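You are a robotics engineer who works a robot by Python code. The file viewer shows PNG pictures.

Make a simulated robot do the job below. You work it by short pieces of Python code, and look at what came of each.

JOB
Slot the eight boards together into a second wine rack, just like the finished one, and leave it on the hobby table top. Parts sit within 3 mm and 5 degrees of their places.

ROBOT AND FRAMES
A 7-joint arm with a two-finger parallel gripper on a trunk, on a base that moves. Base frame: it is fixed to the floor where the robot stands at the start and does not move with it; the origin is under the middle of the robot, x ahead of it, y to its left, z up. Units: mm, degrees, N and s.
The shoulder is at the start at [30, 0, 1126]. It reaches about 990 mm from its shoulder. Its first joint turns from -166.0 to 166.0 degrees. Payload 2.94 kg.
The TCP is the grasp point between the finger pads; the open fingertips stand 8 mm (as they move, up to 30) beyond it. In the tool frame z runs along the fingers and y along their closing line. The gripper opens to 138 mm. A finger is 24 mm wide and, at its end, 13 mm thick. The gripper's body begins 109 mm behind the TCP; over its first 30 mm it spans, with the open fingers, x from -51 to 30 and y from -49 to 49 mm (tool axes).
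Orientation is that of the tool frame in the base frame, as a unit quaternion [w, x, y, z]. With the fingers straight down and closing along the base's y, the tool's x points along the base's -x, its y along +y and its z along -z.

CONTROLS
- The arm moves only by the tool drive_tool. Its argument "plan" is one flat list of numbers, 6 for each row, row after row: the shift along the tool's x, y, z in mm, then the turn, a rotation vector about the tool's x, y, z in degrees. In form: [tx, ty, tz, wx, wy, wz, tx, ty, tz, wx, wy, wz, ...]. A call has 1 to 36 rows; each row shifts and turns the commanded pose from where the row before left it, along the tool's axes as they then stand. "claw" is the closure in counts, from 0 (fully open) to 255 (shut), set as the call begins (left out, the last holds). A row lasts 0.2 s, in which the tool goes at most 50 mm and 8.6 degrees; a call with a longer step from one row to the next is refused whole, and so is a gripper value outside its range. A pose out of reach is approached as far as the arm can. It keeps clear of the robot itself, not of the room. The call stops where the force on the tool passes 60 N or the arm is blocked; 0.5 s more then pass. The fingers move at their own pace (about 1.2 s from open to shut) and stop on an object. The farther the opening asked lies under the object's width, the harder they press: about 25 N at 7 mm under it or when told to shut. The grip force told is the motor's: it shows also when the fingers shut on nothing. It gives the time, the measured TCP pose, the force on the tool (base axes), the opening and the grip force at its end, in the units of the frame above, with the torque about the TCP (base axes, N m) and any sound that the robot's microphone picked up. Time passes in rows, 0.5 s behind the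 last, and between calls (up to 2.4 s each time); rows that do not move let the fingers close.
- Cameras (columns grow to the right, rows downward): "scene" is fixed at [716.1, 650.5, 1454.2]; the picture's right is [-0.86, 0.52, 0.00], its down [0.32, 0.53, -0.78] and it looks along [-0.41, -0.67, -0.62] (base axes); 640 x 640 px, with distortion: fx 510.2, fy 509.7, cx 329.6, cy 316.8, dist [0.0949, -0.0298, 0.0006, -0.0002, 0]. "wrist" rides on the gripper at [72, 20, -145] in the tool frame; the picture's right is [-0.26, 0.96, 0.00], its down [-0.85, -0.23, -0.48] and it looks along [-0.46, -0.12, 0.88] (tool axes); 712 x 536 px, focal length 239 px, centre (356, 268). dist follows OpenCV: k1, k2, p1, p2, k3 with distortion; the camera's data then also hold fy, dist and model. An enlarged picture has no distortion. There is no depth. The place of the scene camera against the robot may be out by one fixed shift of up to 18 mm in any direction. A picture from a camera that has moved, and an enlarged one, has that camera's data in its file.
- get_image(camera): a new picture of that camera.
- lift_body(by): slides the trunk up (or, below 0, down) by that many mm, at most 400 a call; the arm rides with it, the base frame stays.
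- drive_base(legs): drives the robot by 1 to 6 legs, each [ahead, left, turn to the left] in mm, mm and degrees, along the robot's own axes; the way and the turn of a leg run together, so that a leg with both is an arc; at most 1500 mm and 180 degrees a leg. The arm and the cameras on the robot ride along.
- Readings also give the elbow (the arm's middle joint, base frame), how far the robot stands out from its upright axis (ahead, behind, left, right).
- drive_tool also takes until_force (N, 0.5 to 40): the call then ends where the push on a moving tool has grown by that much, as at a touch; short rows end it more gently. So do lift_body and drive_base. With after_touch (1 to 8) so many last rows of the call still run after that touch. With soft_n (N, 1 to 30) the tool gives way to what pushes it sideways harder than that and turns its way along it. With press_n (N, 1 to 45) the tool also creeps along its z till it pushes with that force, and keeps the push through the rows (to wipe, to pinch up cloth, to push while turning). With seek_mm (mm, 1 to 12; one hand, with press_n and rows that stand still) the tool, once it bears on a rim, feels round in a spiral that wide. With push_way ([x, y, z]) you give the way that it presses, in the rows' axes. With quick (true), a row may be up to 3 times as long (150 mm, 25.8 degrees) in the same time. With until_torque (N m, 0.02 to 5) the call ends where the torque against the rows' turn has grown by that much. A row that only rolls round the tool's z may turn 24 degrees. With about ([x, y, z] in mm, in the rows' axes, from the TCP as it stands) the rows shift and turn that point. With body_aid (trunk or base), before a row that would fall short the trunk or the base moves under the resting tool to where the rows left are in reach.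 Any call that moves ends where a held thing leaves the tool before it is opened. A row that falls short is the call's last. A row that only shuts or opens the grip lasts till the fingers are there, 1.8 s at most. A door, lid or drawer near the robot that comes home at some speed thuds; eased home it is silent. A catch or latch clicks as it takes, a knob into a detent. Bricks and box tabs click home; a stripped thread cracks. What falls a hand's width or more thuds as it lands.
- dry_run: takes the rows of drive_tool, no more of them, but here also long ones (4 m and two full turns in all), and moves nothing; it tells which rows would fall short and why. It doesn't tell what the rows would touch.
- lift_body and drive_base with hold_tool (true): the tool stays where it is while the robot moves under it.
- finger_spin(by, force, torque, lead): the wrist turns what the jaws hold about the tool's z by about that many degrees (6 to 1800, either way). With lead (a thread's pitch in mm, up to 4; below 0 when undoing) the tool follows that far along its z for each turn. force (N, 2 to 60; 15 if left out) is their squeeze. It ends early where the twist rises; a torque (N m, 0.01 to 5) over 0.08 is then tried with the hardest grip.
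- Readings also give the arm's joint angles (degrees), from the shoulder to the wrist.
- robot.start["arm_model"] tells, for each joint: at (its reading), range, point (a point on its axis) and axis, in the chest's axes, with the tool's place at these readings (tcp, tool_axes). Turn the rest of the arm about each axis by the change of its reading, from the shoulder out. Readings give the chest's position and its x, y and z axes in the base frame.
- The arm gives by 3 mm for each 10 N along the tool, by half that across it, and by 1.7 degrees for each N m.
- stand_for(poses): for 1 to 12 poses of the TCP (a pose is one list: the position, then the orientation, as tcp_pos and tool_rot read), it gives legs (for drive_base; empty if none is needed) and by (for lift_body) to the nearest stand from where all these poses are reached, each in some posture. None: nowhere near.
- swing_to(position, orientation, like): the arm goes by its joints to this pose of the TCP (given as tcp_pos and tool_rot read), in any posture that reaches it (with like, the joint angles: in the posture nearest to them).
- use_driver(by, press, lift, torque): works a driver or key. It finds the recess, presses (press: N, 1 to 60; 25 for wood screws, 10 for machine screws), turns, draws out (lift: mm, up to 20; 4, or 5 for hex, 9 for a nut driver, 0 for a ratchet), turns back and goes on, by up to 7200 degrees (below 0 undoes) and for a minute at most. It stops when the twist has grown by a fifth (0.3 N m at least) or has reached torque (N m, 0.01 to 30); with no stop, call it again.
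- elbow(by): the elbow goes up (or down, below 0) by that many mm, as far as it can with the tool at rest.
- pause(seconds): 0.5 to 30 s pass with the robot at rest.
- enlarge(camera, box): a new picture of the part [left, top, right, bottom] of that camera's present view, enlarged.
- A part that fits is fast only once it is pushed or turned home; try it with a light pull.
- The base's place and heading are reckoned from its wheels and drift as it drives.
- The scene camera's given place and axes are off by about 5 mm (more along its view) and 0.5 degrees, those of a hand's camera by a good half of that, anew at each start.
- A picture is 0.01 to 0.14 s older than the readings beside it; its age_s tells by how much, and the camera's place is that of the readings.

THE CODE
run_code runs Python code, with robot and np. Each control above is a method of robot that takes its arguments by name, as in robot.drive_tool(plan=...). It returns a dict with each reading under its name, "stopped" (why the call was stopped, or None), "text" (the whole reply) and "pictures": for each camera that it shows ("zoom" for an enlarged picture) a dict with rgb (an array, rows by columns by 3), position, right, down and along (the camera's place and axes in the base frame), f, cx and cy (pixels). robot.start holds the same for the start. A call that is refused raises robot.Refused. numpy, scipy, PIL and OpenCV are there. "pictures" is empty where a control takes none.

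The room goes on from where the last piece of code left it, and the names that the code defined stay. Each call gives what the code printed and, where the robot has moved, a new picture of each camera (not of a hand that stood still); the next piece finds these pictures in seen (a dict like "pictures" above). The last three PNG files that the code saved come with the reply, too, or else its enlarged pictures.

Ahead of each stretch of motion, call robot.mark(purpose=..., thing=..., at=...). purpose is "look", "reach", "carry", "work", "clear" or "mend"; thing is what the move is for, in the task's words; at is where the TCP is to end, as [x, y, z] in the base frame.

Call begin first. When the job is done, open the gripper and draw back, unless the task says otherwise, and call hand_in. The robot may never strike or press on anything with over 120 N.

Request:
begin()

```text
The code runs in /workdir/runs/start0.
t: 0.0
tcp_pos: [420.2, -395.5, 1019.5]
tool_rot: [0.001, 0.0, 1.0, -0.001]
wrist_force: [0.2, -0.4, 0.4]
wrist_torque: [0.01, 0.01, 0.01]
opening: 137.9
finger_force: 0.0
joint angles: [52.8, 33.3, 11.2, 82.4, -6.7, 65.0, -40.6]
elbow: [173.7, -176.4, 1410.8]
trunk travel left (down, up): [-346.0, 107.0]
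robot x, y, heading: [1.9, -0.2, 0.2]
stands out: [472.0, 283.0, 283.0, 488.0]
chest position: [1.2, 0.3, 1125.2]
chest axes: [[1.0, 0.0, 0.0], [0.0, 1.0, 0.0], [0.0, 0.0, 1.0]]
at 0 s; pictures: scene, wrist
```

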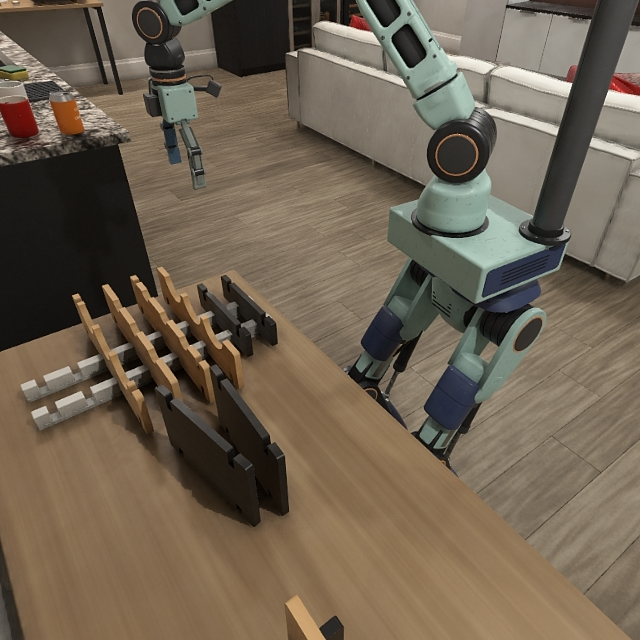

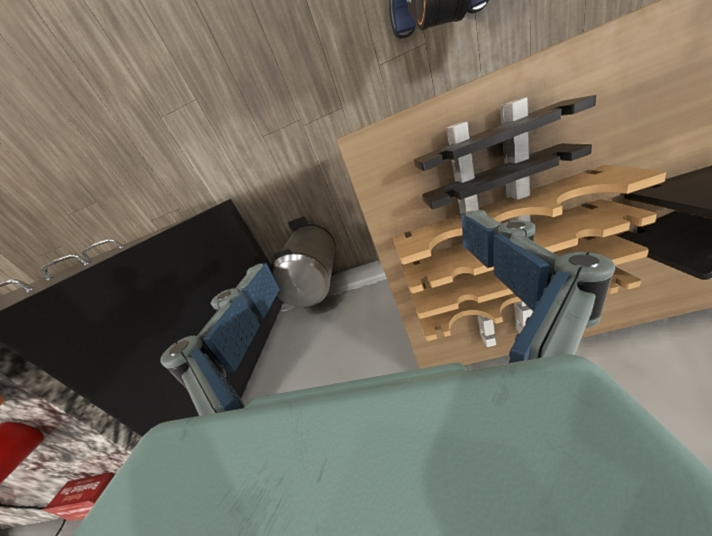

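```python
print(robot.start.keys())
for k,v in robot.start.items():
    if k!='pictures': print(k,v)
for k,v in robot.start['pictures'].items():
    print(k,{a:b for a,b in v.items() if a!='rgb'})
r=robot.enlarge(camera='scene',box=[0,240,320,560])
r=robot.enlarge(camera='scene',box=[240,540,400,640])
r=robot.enlarge(camera='wrist',box=[380,70,712,370])
```

```text
dict_keys(['stopped', 'text', 't', 'tcp_pos', 'tool_rot', 'wrist_force', 'wrist_torque', 'opening', 'finger_force', 'joint angles', 'elbow', 'trunk travel left (down, up)', 'robot x, y, heading', 'stands out', 'chest position', 'chest axes', 'pictures', 'arm_model'])
stopped None
text t: 0.0
tcp_pos: [420.2, -395.5, 1019.5]
tool_rot: [0.001, 0.0, 1.0, -0.001]
wrist_force: [0.2, -0.4, 0.4]
wrist_torque: [0.01, 0.01, 0.01]
opening: 137.9
finger_force: 0.0
joint angles: [52.8, 33.3, 11.2, 82.4, -6.7, 65.0, -40.6]
elbow: [173.7, -176.4, 1410.8]
trunk travel left (down, up): [-346.0, 107.0]
robot x, y, heading: [1.9, -0.2, 0.2]
stands out: [472.0, 283.0, 283.0, 488.0]
chest position: [1.2, 0.3, 1125.2]
chest axes: [[1.0, 0.0, 0.0], [0.0, 1.0, 0.0], [0.0, 0.0, 1.0]]
t 0.0
tcp_pos [420.2, -395.5, 1019.5]
tool_rot [0.001, 0.0, 1.0, -0.001]
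wrist_force [0.2, -0.4, 0.4]
wrist_torque [0.01, 0.01, 0.01]
opening 137.9
finger_force 0.0
joint angles [52.8, 33.3, 11.2, 82.4, -6.7, 65.0, -40.6]
elbow [173.7, -176.4, 1410.8]
trunk travel left (down, up) [-346.0, 107.0]
robot x, y, heading [1.9, -0.2, 0.2]
stands out [472.0, 283.0, 283.0, 488.0]
chest position [1.2, 0.3, 1125.2]
chest axes [[1.0, 0.0, 0.0], [0.0, 1.0, 0.0], [0.0, 0.0, 1.0]]
arm_model {'at': [52.83, 33.27, 11.17, 82.36, -6.75, 65.02, -40.59], 'range': [[-164.0, 164.0], [-84.0, 118.0], [-147.0, 147.0], [2.0, 147.0], [-164.0, 164.0], [-115.0, 115.0], [-172.0, 172.0]], 'point': [[30.0, 0.0, -140.0], [30.0, 0.0, 0.0], [65.8, -47.2, 90.3], [171.6, -175.7, 282.6], [256.9, -254.2, 266.1], [420.7, -394.6, 165.6], [420.7, -394.6, 95.6]], 'axis': [[0.0, 0.0, -1.0], [0.7969, 0.6042, 0.0], [0.3314, -0.4371, 0.8361], [0.6839, 0.7218, 0.1063], [0.6883, -0.5899, -0.4222], [0.6507, 0.7593, -0.0003], [-0.0001, -0.0003, -1.0]], 'slides': [False, False, False, False, False, False, False], 'tcp': [420.7, -394.7, -106.4], 'tool_axes': [[-1.0, 0.0002, 0.0001], [0.0002, 1.0, -0.0003], [-0.0001, -0.0003, -1.0]]}
scene {'position': array([ 716.1,  650.5, 1454.2]), 'right': array([-0.8552,  0.5182,  0.    ]), 'down': array([ 0.3217,  0.5308, -0.784 ]), 'along': array([-0.4063, -0.6705, -0.6207]), 'f': 510.2, 'cx': 329.6, 'cy': 316.8, 'fy': 509.7, 'dist': array([ 0.0949, -0.0298,  0.0006, -0.0002,  0.    ]), 'model': 'radial', 'age_s': 0.137}
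wrist {'position': array([ 348.3, -375.4, 1165.2]), 'right': array([2.616e-01, 9.651e-01, 2.000e-04]), 'down': array([ 0.849 , -0.2302,  0.4756]), 'along': array([ 0.4591, -0.1243, -0.8797]), 'f': 238.8, 'cx': 356.0, 'cy': 268.0, 'age_s': 0.12}
at 0 s; pictures: 002_zoom.png, 003_zoom.png, 004_zoom.png
```

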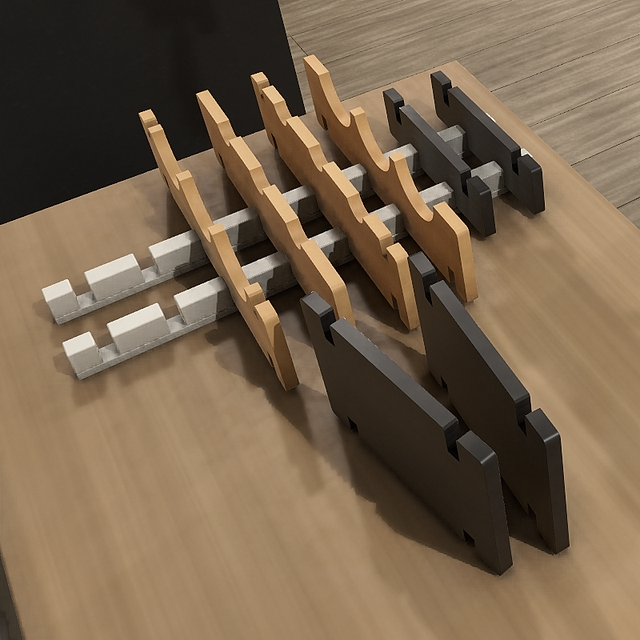

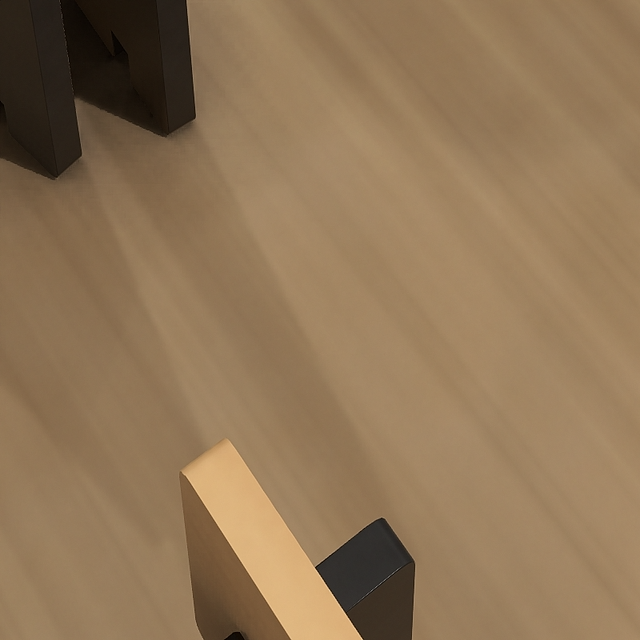

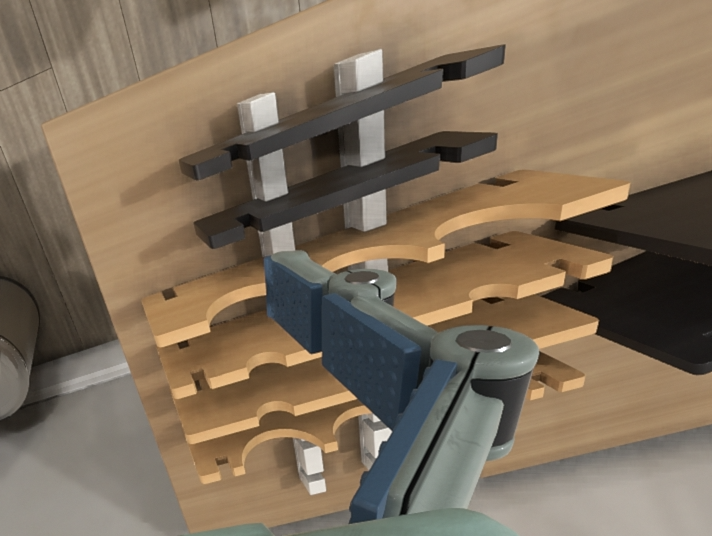

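```python
import cv2, json
from PIL import Image, ImageDraw
from scipy.spatial.transform import Rotation as Rot
def ray(cam,u,v):
    fx=cam['f']; fy=cam.get('fy',fx)
    if 'dist' in cam and cam['dist'] is not None:
        K=np.array([[fx,0,cam['cx']],[0,fy,cam['cy']],[0,0,1.]])
        p=cv2.undistortPoints(np.array([[[u,v]]],float),K,np.array(cam['dist'],float))[0,0]
    else:
        p=[(u-cam['cx'])/fx,(v-cam['cy'])/fy]
    d=p[0]*np.array(cam['right'])+p[1]*np.array(cam['down'])+np.array(cam['along'])
    return np.array(cam['position'],float),d/np.linalg.norm(d)
def proj(cam,P):
    P=np.atleast_2d(np.array(P,float))-np.array(cam['position'])
    x=P@np.array(cam['right']);y=P@np.array(cam['down']);z=P@np.array(cam['along'])
    x=x/z;y=y/z
    fx=cam['f']; fy=cam.get('fy',fx)
    if 'dist' in cam and cam['dist'] is not None:
        k1,k2,p1,p2,k3=cam['dist'];r2=x*x+y*y
        s=1+k1*r2+k2*r2**2+k3*r2**3
        x,y=x*s+2*p1*x*y+p2*(r2+2*x*x), y*s+p1*(r2+2*y*y)+2*p2*x*y
    return np.c_[x*fx+cam['cx'],y*fy+cam['cy']]
def onz(cam,u,v,z):
    o,d=ray(cam,u,v); return o+d*(z-o[2])/d[2]
def tri(obs):
    A=np.zeros((3,3));b=np.zeros(3);rs=[]
    for c,u,v in obs:
        o,d=ray(c,u,v);M=np.eye(3)-np.outer(d,d);A+=M;b+=M@o;rs.append((o,M))
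    p=np.linalg.solve(A,b)
    return p,[round(float(np.linalg.norm(M@(p-o))),1) for o,M in rs]
np.set_printoptions(precision=2,suppress=True)
S0=robot.start['pictures']['scene'];W0=robot.start['pictures']['wrist']
Z={}
Z['s1']=robot.enlarge(camera='scene',box=[140,250,300,410])['pictures']['zoom']
Z['s2']=robot.enlarge(camera='scene',box=[130,350,310,530])['pictures']['zoom']
Z['s3']=robot.enlarge(camera='scene',box=[10,270,190,450])['pictures']['zoom']
print({a:b for a,b in Z['s1'].items() if a!='rgb'})
print(tri([(S0,235,269),(W0,337,140)]))
```

```text
{'position': array([ 716.1,  650.5, 1454.2]), 'right': array([-0.86,  0.52,  0.  ]), 'down': array([ 0.32,  0.53, -0.78]), 'along': array([-0.41, -0.67, -0.62]), 'f': 2045.0, 'cx': 754.2, 'cy': 267.4, 'age_s': 0.137}
(array([ 348.34, -406.47,  743.39]), [6.6, 6.6])
at 0 s; pictures: 005_zoom.png, 006_zoom.png, 007_zoom.png
```

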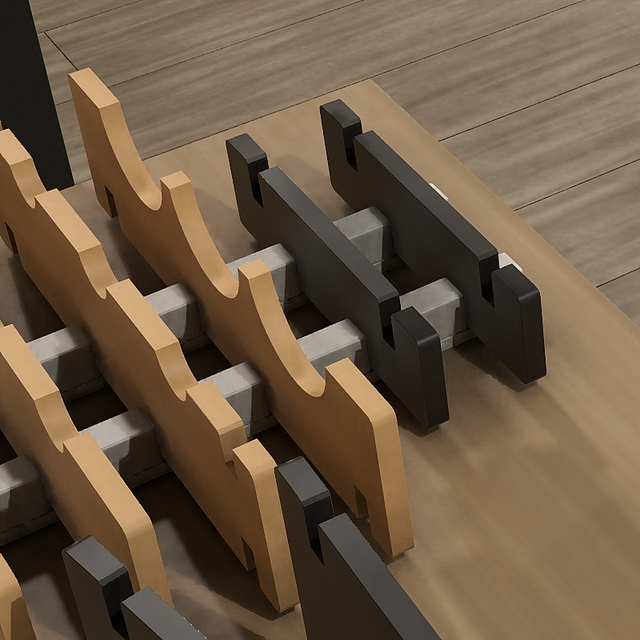

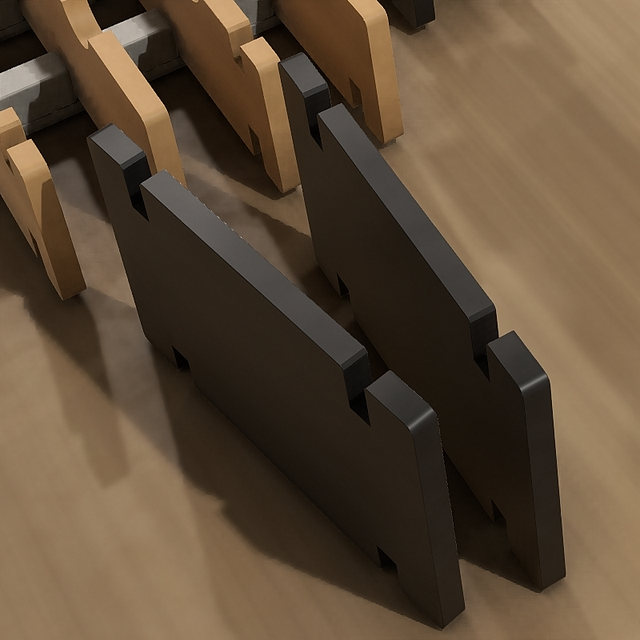

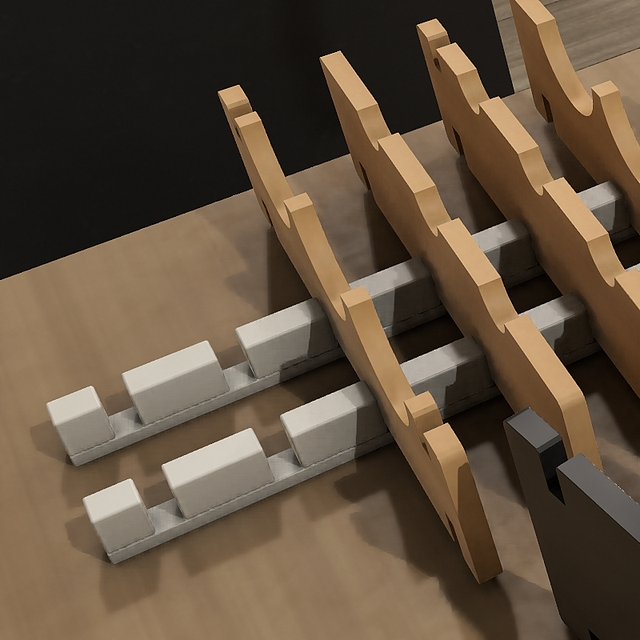

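```python
zt=745
for n,(u,v) in dict(c=(235,269),e1=(620,640),e2=(0,351),e3=(0,545),e4=(20,640)).items(): print(n,onz(S0,u,v,zt))
for n,(u,v) in dict(B1a=(443,630),B1b=(465,611),B2a=(541,592),B2b=(566,577),B1c=(145,338)).items(): print(n,onz(Z['s2'],u,v,zt))
for z in (850,900,950,1000): print(z,onz(S0,296,596,z),onz(S0,285,603,z),onz(S0,335,615,z))
for n,(u,v) in dict(c=(337,140),e=(680,0),e2=(421,368),e3=(712,305)).items(): print(n,onz(W0,u,v,zt))
print(robot.dry_run(plan=[0,700,-50,0,0,0])['text'])
```

```text
c [ 355.41 -406.34  745.  ]
e1 [277.92 605.63 745.  ]
e2 [ 873.69 -363.63  745.  ]
e3 [908.97  84.28 745.  ]
e4 [898.05 228.88 745.  ]
B1a [601.62 250.46 745.  ]
B1b [590.3  247.52 745.  ]
B2a [559.49 256.23 745.  ]
B2b [547.38 255.58 745.  ]
B1c [660.27  42.93 745.  ]
850 [611.65 406.13 850.  ] [625.28 406.08 850.  ] [584.58 444.75 850.  ]
900 [620.29 426.36 900.  ] [632.8  426.31 900.  ] [595.46 461.77 900.  ]
950 [628.93 446.58 950.  ] [640.31 446.54 950.  ] [606.35 478.8  950.  ]
1000 [ 637.58  466.8  1000.  ] [ 647.83  466.76 1000.  ] [ 617.23  495.83 1000.  ]
c [ 342.08 -404.17  745.  ]
e [307.03  53.81 745.  ]
e2 [ 895.3  -349.47  745.  ]
e3 [859.73 291.52 745.  ]
every row is in reach
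at 0 s; pictures: scene, wrist
```

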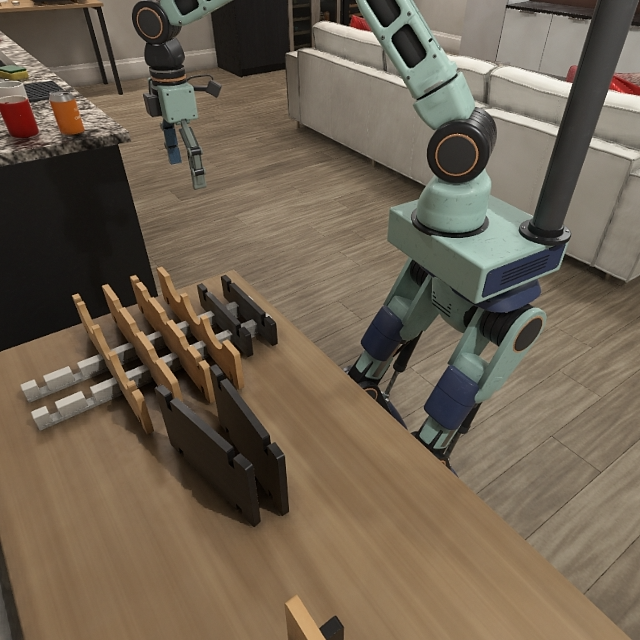

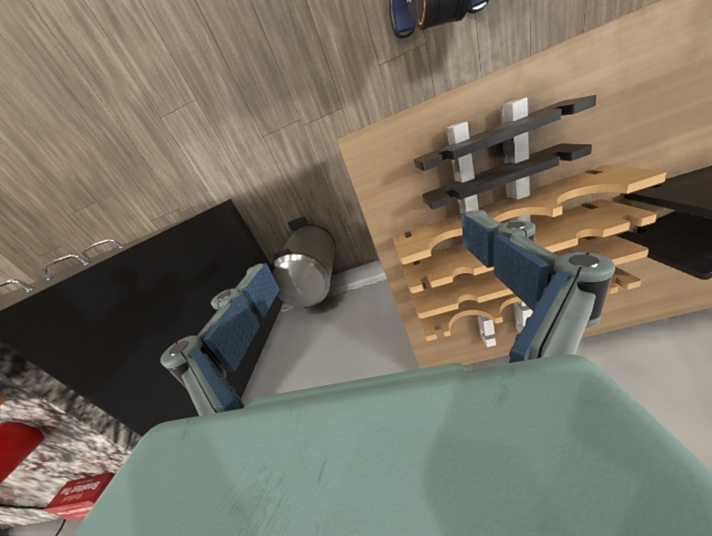

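```python
import time, pickle
def mosaic(camera,box,scale):
    W,H=(712,536) if camera=='wrist' else (640,640)
    tw,th=W/scale,H/scale
    l,t,r_,b=box
    nx=max(1,int(np.ceil((r_-l-tw)/(tw*0.9)))+1);ny=max(1,int(np.ceil((b-t-th)/(th*0.9)))+1)
    tiles=[]
    for y0 in np.linspace(t,max(t,b-th),ny):
        for x0 in np.linspace(l,max(l,r_-tw),nx):
            x0=min(int(round(x0)),W-int(round(tw)));y1=min(int(round(y0)),H-int(round(th)))
            tiles.append(robot.enlarge(camera=camera,box=[x0,y1,x0+int(round(tw)),y1+int(round(th))])['pictures']['zoom'])
    return tiles
t0=time.time()
T=mosaic('wrist',[380,70,712,370],4)
print(time.time()-t0,len(T))
for q in T: print(q['rgb'].shape,q['f'],q['cx'],q['cy'],list(q['along']),list(q['position']))
```

```text
3.6566760540008545 6
(536, 712, 3) 955.3 -96.0 792.0 [np.float64(0.4591), np.float64(-0.1243), np.float64(-0.8797)] [np.float64(348.3), np.float64(-375.4), np.float64(1165.2)]
(536, 712, 3) 955.3 -712.0 792.0 [np.float64(0.4591), np.float64(-0.1243), np.float64(-0.8797)] [np.float64(348.3), np.float64(-375.4), np.float64(1165.2)]
(536, 712, 3) 955.3 -96.0 460.0 [np.float64(0.4591), np.float64(-0.1243), np.float64(-0.8797)] [np.float64(348.3), np.float64(-375.4), np.float64(1165.2)]
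(536, 712, 3) 955.3 -712.0 460.0 [np.float64(0.4591), np.float64(-0.1243), np.float64(-0.8797)] [np.float64(348.3), np.float64(-375.4), np.float64(1165.2)]
(536, 712, 3) 955.3 -96.0 128.0 [np.float64(0.4591), np.float64(-0.1243), np.float64(-0.8797)] [np.float64(348.3), np.float64(-375.4), np.float64(1165.2)]
(536, 712, 3) 955.3 -712.0 128.0 [np.float64(0.4591), np.float64(-0.1243), np.float64(-0.8797)] [np.float64(348.3), np.float64(-375.4), np.float64(1165.2)]
at 0 s; pictures: 013_zoom.png, 014_zoom.png, 015_zoom.png
```

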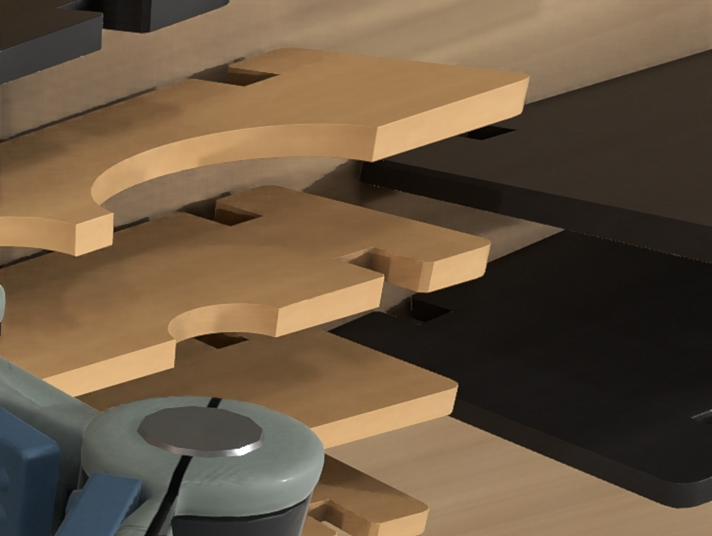

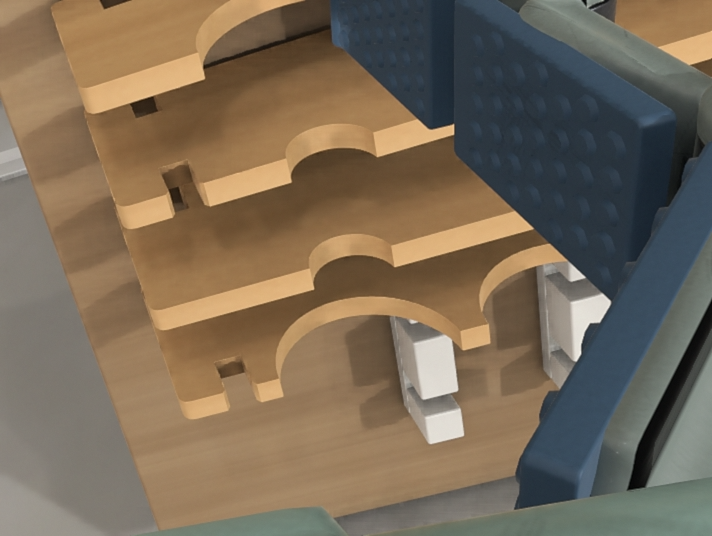

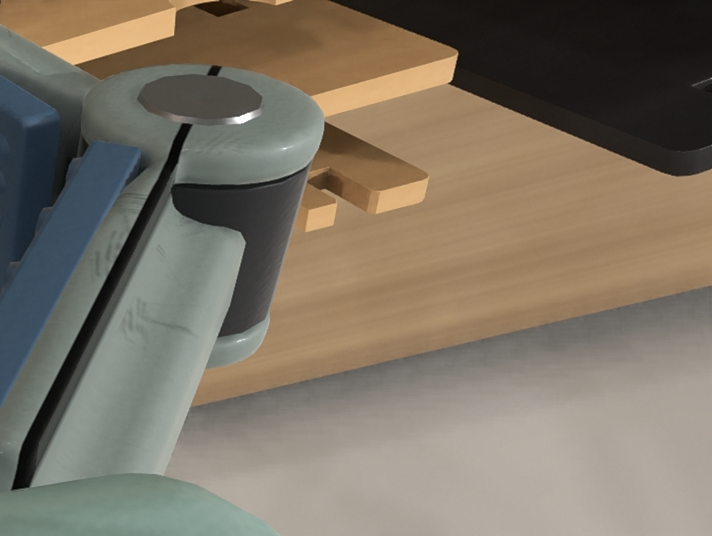

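```python
SN={}
def snap(camera,name,box=None,scale=4):
    if box is None: box=[0,0,712,400] if camera=='wrist' else [0,240,640,640]
    T=mosaic(camera,box,scale)
    f=float(np.median([q['f'] for q in T]))
    ex=[]
    for q in T:
        h,w=q['rgb'].shape[:2];s=f/q['f']
        ex.append([-q['cx']*s,-q['cy']*s,(w-q['cx'])*s,(h-q['cy'])*s])
    ex=np.array(ex);l,t=np.floor(ex[:,:2].min(0));r_,b=np.ceil(ex[:,2:].max(0))
    W,H=int(r_-l),int(b-t);acc=np.zeros((H,W,3),np.float32);wt=np.zeros((H,W),np.float32)
    for q in T:
        h,w=q['rgb'].shape[:2];s=f/q['f']
        M=np.array([[s,0,(0.5-q['cx'])*s-l-0.5],[0,s,(0.5-q['cy'])*s-t-0.5]])
        wx=np.minimum(np.arange(w)+.5,w-np.arange(w)-.5).clip(0,40);wy=np.minimum(np.arange(h)+.5,h-np.arange(h)-.5).clip(0,40)
        w0=np.outer(wy,wx).astype(np.float32)
        ww=cv2.warpAffine(w0,M,(W,H));acc+=cv2.warpAffine(q['rgb'].astype(np.float32),M,(W,H),borderMode=cv2.BORDER_REPLICATE)*ww[...,None];wt+=ww
    img=(acc/np.maximum(wt,1e-6)[...,None]).clip(0,255).astype(np.uint8)
    c={k:np.array(T[0][k],float) for k in('position','right','down','along')}
    c.update(f=f,cx=-l,cy=-t,rgb=img,cam=camera,name=name,state={k:v for k,v in LAST.items() if k!='pictures'})
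    sp=max(np.abs(np.array(q['position'])-c['position']).max() for q in T)
    if sp>0.05: print('pose spread',sp)
    SN[name]=c;pickle.dump(c,open(f'sn_{name}.pkl','wb'));return c
LAST=robot.start
def show(c,box=None,out='v.png',z=None,gam=1.0,grid=100,pts=None,lines=None,maxw=1400):
    img=c['rgb'];H,W=img.shape[:2]
    if box is None: box=[0,0,W,H]
    l,t,r_,b=[int(x) for x in box];l=max(l,0);t=max(t,0);r_=min(r_,W);b=min(b,H)
    if z is None: z=min(maxw/(r_-l),1100/(b-t))
    im=((img[t:b,l:r_]/255.)**gam*255).astype(np.uint8)
    im=Image.fromarray(im).resize((int(round((r_-l)*z)),int(round((b-t)*z))),Image.BICUBIC);d=ImageDraw.Draw(im)
    if grid:
        for x in range(-(-l//grid)*grid,r_,grid):
            d.line([((x-l)*z,0),((x-l)*z,8)],fill=(255,255,0));d.text(((x-l)*z+2,8),str(x),fill=(255,255,0))
        for y in range(-(-t//grid)*grid,b,grid):
            d.line([(0,(y-t)*z),(8,(y-t)*z)],fill=(255,255,0));d.text((10,(y-t)*z-4),str(y),fill=(255,255,0))
    if pts is not None:
        for p in pts:
            x,y=(p[0]-l)*z-.5,(p[1]-t)*z-.5;d.ellipse([x-1,y-1,x+1,y+1],fill=(255,0,0))
    if lines is not None:
        for L in lines: d.line([((p[0]-l)*z-.5,(p[1]-t)*z-.5) for p in L],fill=(0,255,0))
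    im.save(out);print(out,'box',[l,t,r_,b],'zoom',round(z,3))
s0=snap('scene','s0',[0,60,640,640],5);w0=snap('wrist','w0',None,4)
print(s0['rgb'].shape,w0['rgb'].shape)
show(s0,out='a.png',grid=200);show(w0,out='b.png',grid=200)
```

```text
(2891, 3172, 3) (1600, 2848, 3)
a.png box [0, 0, 3172, 2891] zoom 0.38
b.png box [0, 0, 2848, 1600] zoom 0.492
at 0 s; pictures: a.png, b.png
```

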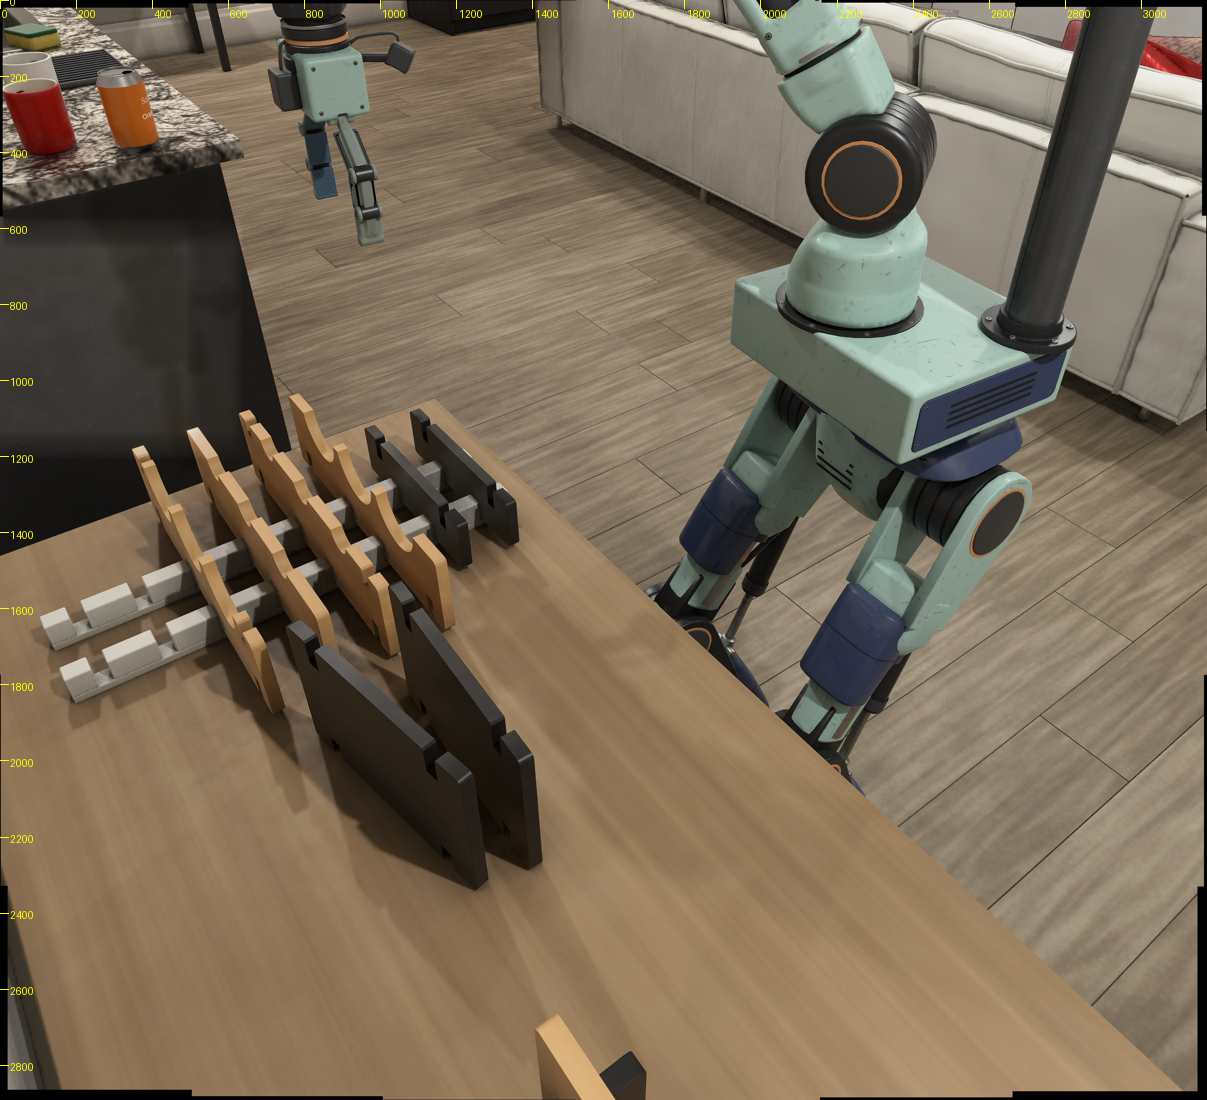

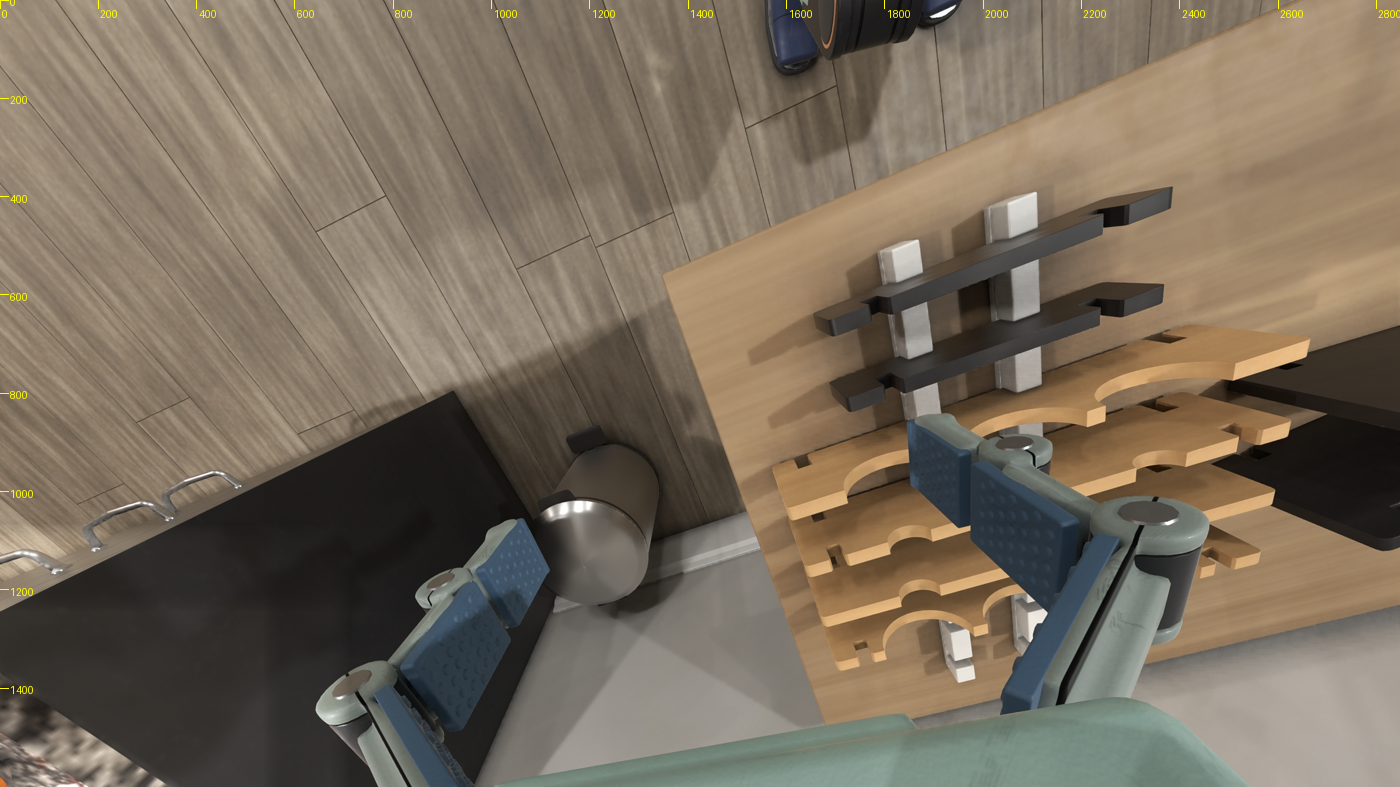

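```python
R0=np.diag([-1.,1,-1])
def Ry(psi): return Rot.from_euler('z',psi,degrees=True).as_matrix()@R0
def qR(q): return Rot.from_quat([q[1],q[2],q[3],q[0]]).as_matrix()
def camR(c):
    M=np.c_[c['right'],c['down'],c['along']];u,s,vt=np.linalg.svd(M);return u@vt
def cur():
    return np.array(LAST['tcp_pos'],float),qR(LAST['tool_rot'])
def ypr(R):
    return Rot.from_matrix(R@R0.T).as_euler('zyx',degrees=True)
def rows_from(poses):
    out=[]
    for (p0,Ra),(p1,Rb) in zip(poses[:-1],poses[1:]):
        out+=list(Ra.T@(p1-p0))+list(Rot.from_matrix(Ra.T@Rb).as_rotvec(degrees=True))
    return [float(x) for x in out]
def plan_path(wps,start=None,blend=40,v=42,w=7.5,acc=12,vend=None):
    # wps: list of (pos,R); corners are blended, speed ramps up and down
    p0,Rs=start if start is not None else cur()
    X=[np.r_[p0,0,0,0]];k=v/w
    for p,R in wps: X.append(np.r_[p,k*Rot.from_matrix(R@Rs.T).as_rotvec(degrees=True)])
    nrm=lambda d:np.maximum(np.linalg.norm(d[...,:3],axis=-1),np.linalg.norm(d[...,3:],axis=-1))
    bl=blend if hasattr(blend,'__len__') else [blend]*len(X)
    D=[X[0]]
    for i in range(1,len(X)-1):
        a,b,c=X[i-1],X[i],X[i+1];la,lc=nrm(a-b),nrm(c-b)
        A=b+(a-b)*min(bl[i-1]/la,0.5 if i>1 else 0.9);C=b+(c-b)*min(bl[i-1]/lc,0.5 if i<len(X)-2 else 0.9)
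        for t in np.linspace(0,1,15): D.append((1-t)**2*A+2*t*(1-t)*b+t*t*C)
    D.append(X[-1]);D=np.array(D);s=np.r_[0,np.cumsum(nrm(np.diff(D,axis=0)))];L=s[-1]
    dec=acc if vend is None else vend
    for n in range(1,200):
        sp=np.minimum(np.minimum((np.arange(n)+.6)*acc,(np.arange(n)[::-1]+.6)*dec),v)
        if sp.sum()>=L: break
    ss=np.r_[0,np.cumsum(sp*L/sp.sum())]
    Y=np.array([np.interp(ss,s,D[:,j]) for j in range(6)]).T
    return [(y[:3],Rot.from_rotvec(y[3:]/k,degrees=True).as_matrix()@Rs) for y in Y]
LOG=[]
def rep(r):
    global LAST
    LAST=r;LOG.append({k:v for k,v in r.items() if k!='pictures'})
    extra=[l for l in r['text'].split('\n') if l.split(':')[0] not in robot.start]
    print('t',r['t'],'p',r['tcp_pos'],'ypr',ypr(qR(r['tool_rot'])),'F',r['wrist_force'],'T',r['wrist_torque'],'open',r['opening'],r['finger_force'],'stop',r['stopped'],extra)
    return r
def drive(plan,**kw): return rep(robot.drive_tool(plan=plan,**kw))
def go(wps,claw=None,dry=False,kw={},**pk):
    P=plan_path(wps,**pk);pl=rows_from(P)
    if dry: print(len(pl)//6,robot.dry_run(plan=pl[:216])['text']);return P
    assert len(pl)<=216,len(pl)//6
    a=dict(kw)
    if claw is not None: a['claw']=int(claw)
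    return drive(pl,**a)
A=(np.array([540,-110,1040.]),Ry(55));B=(np.array([610,340,1110.]),Ry(90))
go([A,B],dry=True)
robot.mark(purpose='look',thing='finished wine rack',at=list(B[0]))
go([A]);w1=snap('wrist','w1');show(w1,out='a.png',grid=200)
go([B]);w2=snap('wrist','w2');show(w2,out='b.png',grid=200)
print(LAST['text'])
```

```text
22 would fall short: row 21 (row 21: the arm is stretched; short by 5.0 mm and 0.0 degrees; the last pose is in reach with the trunk moved by 50.0 mm; with body_aid the robot looks for a place from which the rows are in reach)
t 2.6 p [540.8, -108.9, 1039.8] ypr [55.03  0.   -0.  ] F [0.3, -0.2, -0.9] T [0.02, 0.0, -0.01] open 137.9 0.1 stop None ["joints allow a turn about the tool's z of: [250.0, -150.0]"]
a.png box [0, 0, 2848, 1600] zoom 0.492
t 6.1 p [606.6, 331.0, 1110.1] ypr [89.51 -0.16  0.16] F [0.3, -0.4, 0.1] T [-0.03, 0.0, -0.04] open 137.9 0.1 stop None ['out of reach, approached as far as the arm can: row 15 (row 15: the arm is stretched; short by 8.0 mm and 1.0 degrees)', "joints allow a turn about the tool's z of: [230.0, -120.0]"]
b.png box [0, 0, 2848, 1600] zoom 0.492
t: 6.1
tcp_pos: [606.6, 331.0, 1110.1]
tool_rot: [0.002, -0.704, 0.71, 0.0]
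wrist_force: [0.3, -0.4, 0.1]
wrist_torque: [-0.03, 0.0, -0.04]
opening: 137.9
finger_force: 0.1
joint angles: [-24.9, 61.2, 31.6, 18.2, -28.0, 102.9, -54.9]
elbow: [320.3, 155.7, 1274.2]
out of reach, approached as far as the arm can: row 15 (row 15: the arm is stretched; short by 8.0 mm and 1.0 degrees)
joints allow a turn about the tool's z of: [230.0, -120.0]
trunk travel left (down, up): [-346.0, 107.0]
robot x, y, heading: [1.9, -0.2, 0.2]
stands out: [699.0, 283.0, 383.0, 283.0]
chest position: [1.2, 0.4, 1124.7]
chest axes: [[1.0, 0.0, 0.0], [0.0, 1.0, -0.0001], [0.0, 0.0001, 1.0]]
at 6 s; pictures: scene, wrist, a.png, b.png
```

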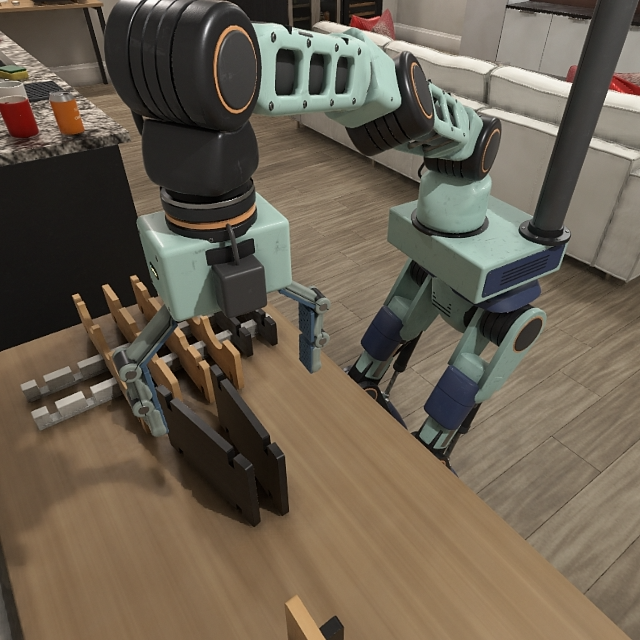

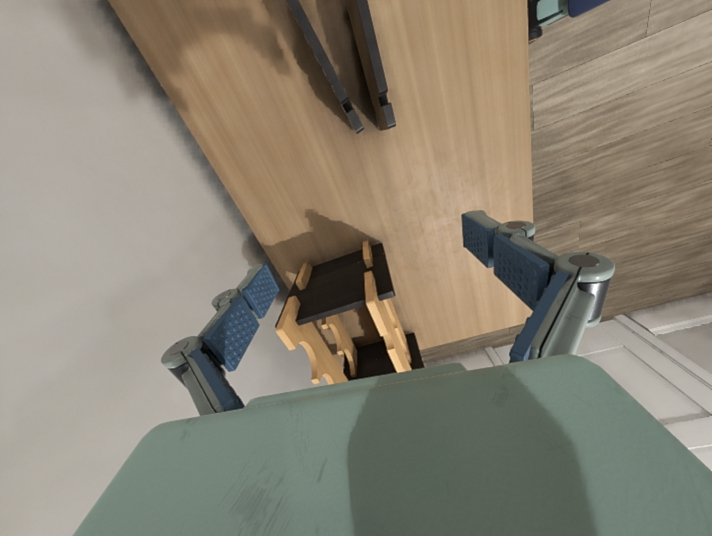

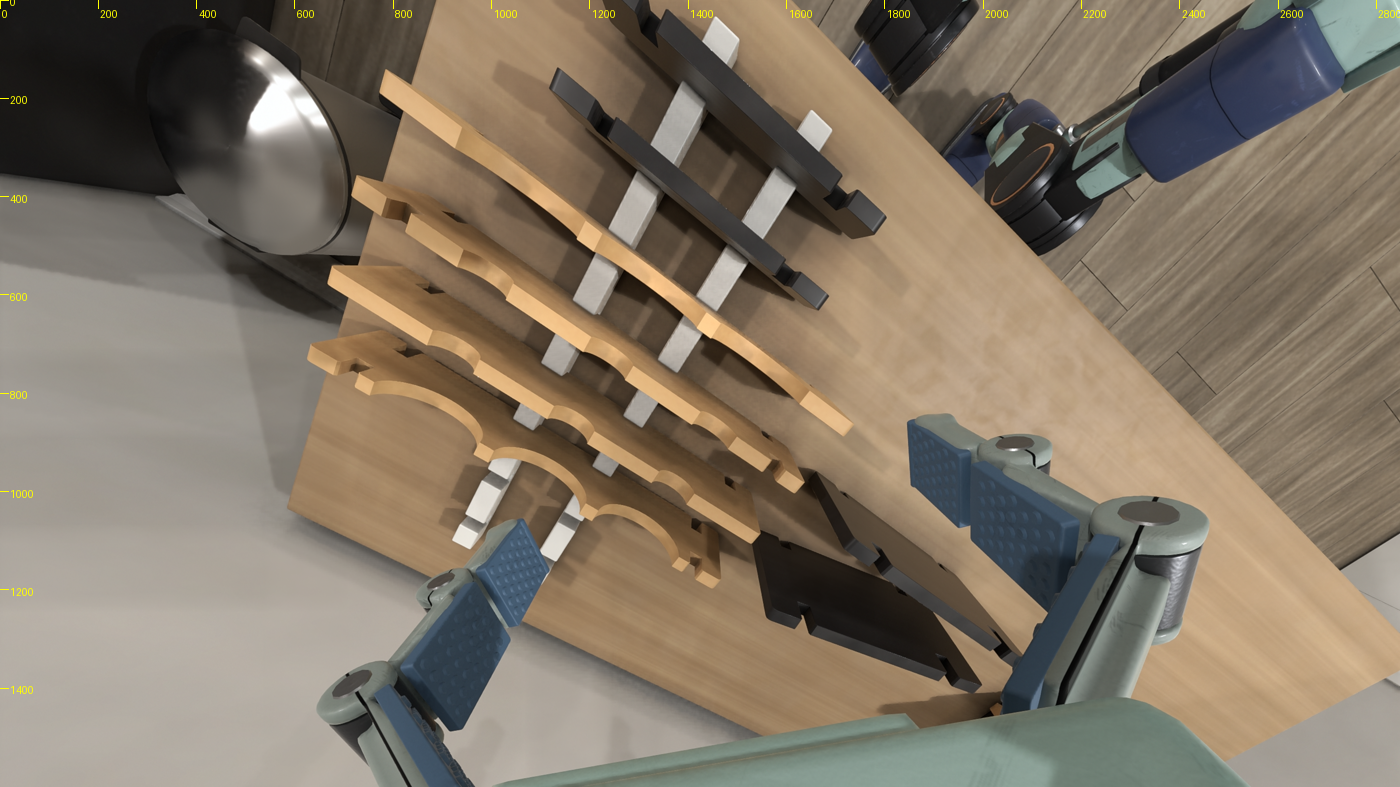

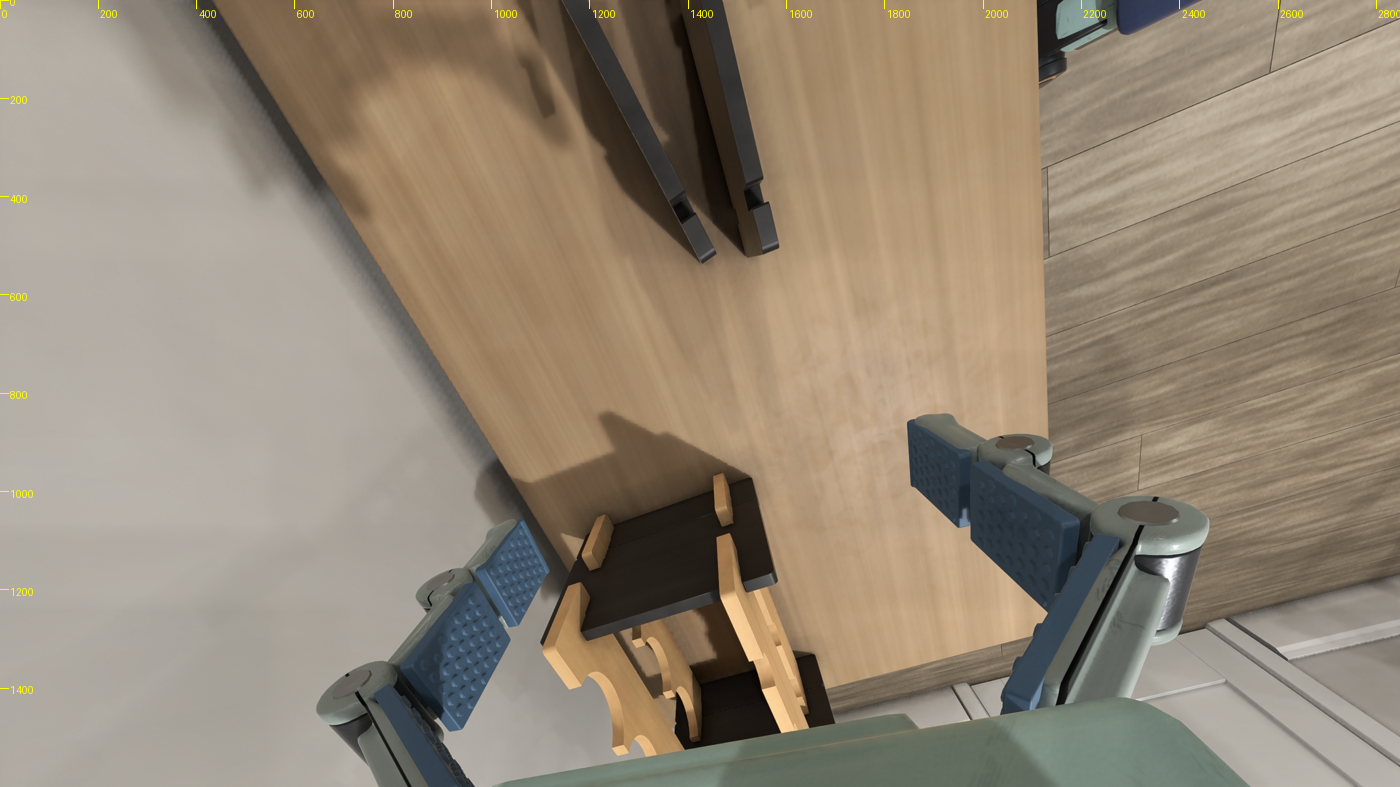

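```python
w2b=snap('wrist','w2b',[255,225,435,395],6)
show(w2b,out='a.png',gam=0.6)
s2=snap('scene','s2',[90,180,350,460],4);show(s2,out='b.png')
```

```text
a.png box [0, 0, 1078, 1021] zoom 1.077
b.png box [0, 0, 1035, 1121] zoom 0.981
at 6 s; pictures: a.png, b.png
```

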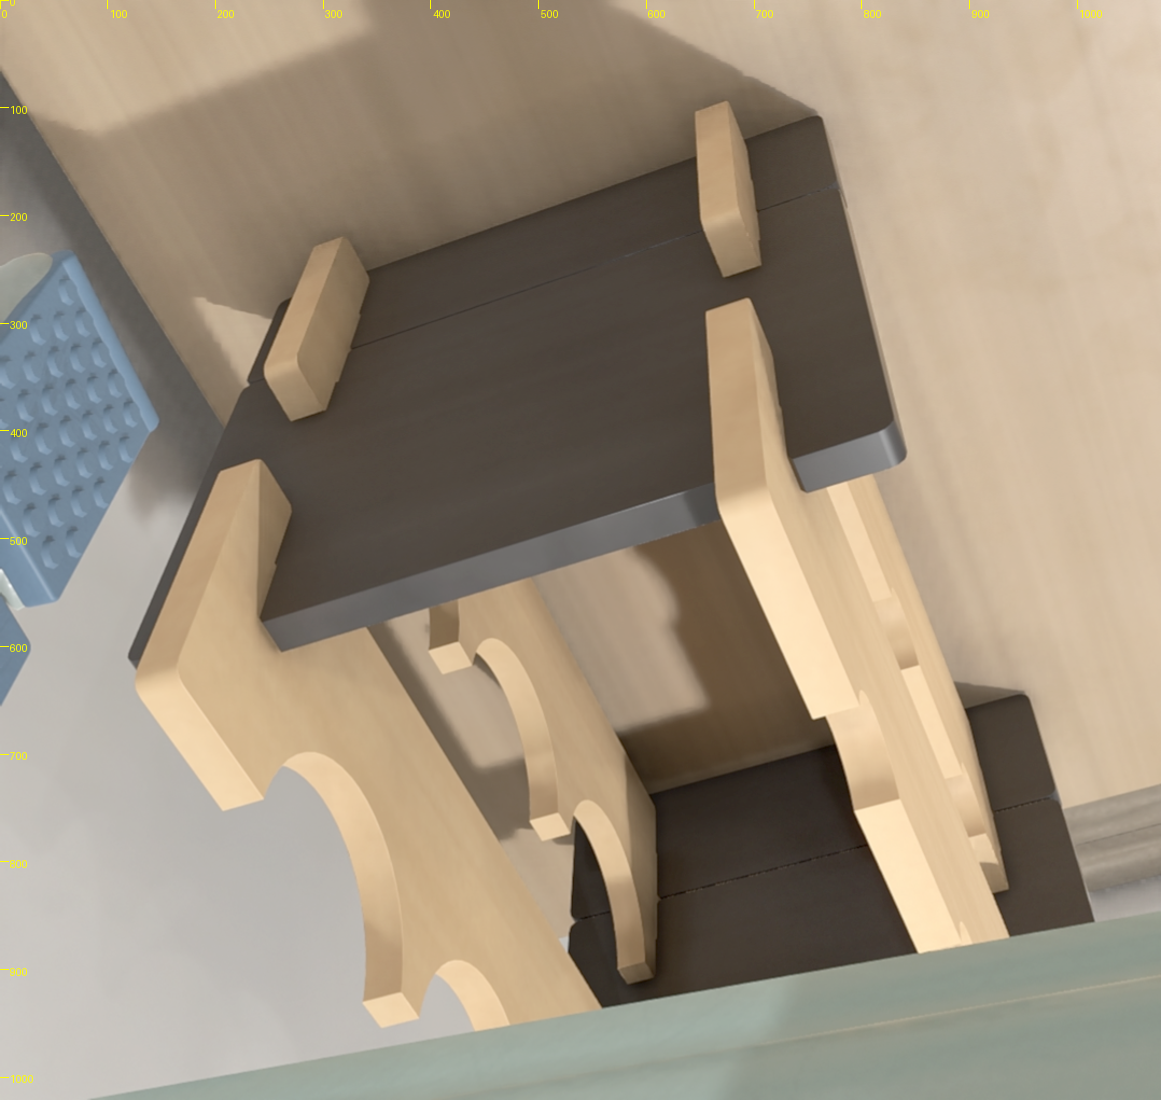

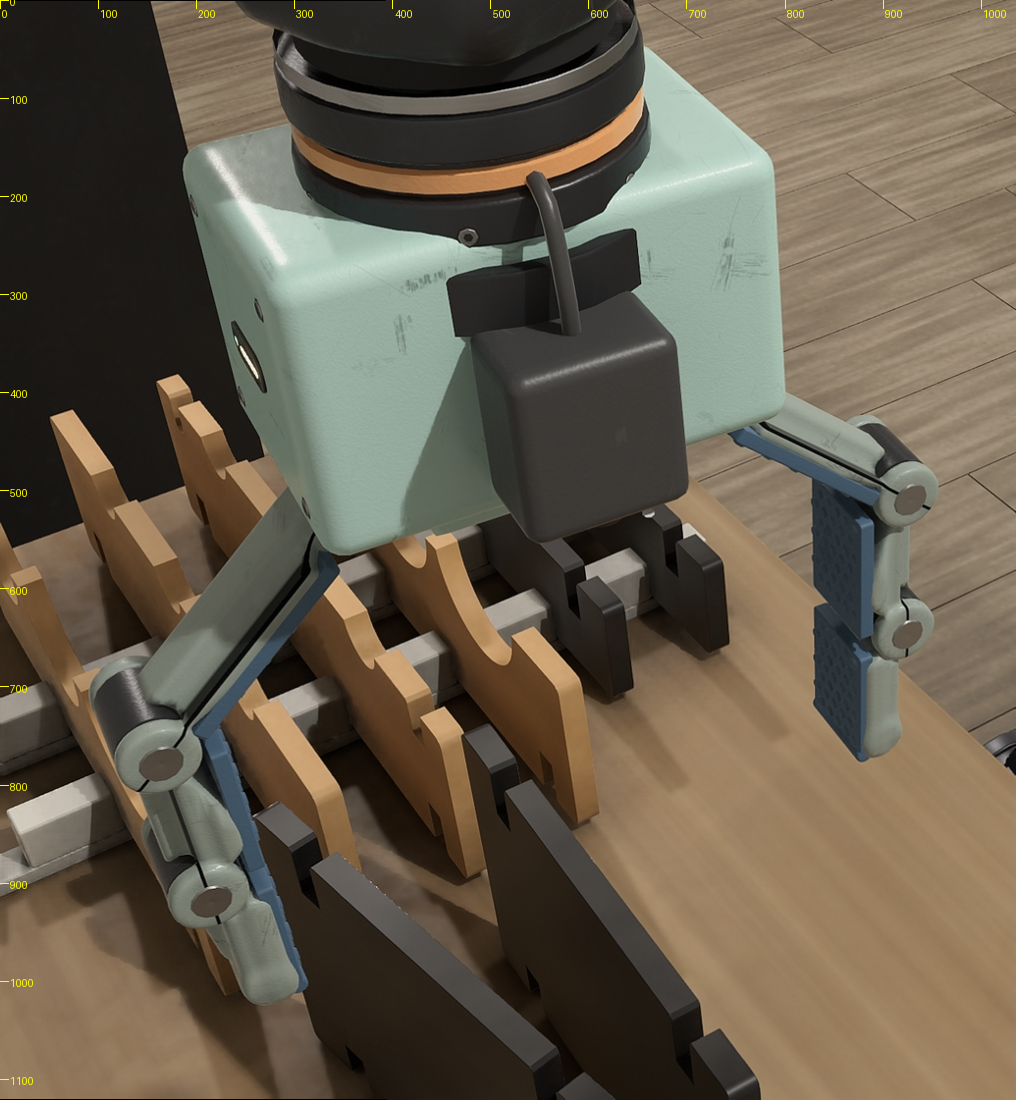

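```python
show(w1,[600,0,1400,850],'a.png',z=1.25,gam=0.7)
show(w1,[1300,300,2100,1450],'b.png',z=1.0,gam=0.6)
show(w0,[1550,350,2750,1400],'c.png',z=1.0,gam=0.6)
```

```text
a.png box [600, 0, 1400, 850] zoom 1.25
b.png box [1300, 300, 2100, 1450] zoom 1.0
c.png box [1550, 350, 2750, 1400] zoom 1.0
at 6 s; pictures: a.png, b.png, c.png
```

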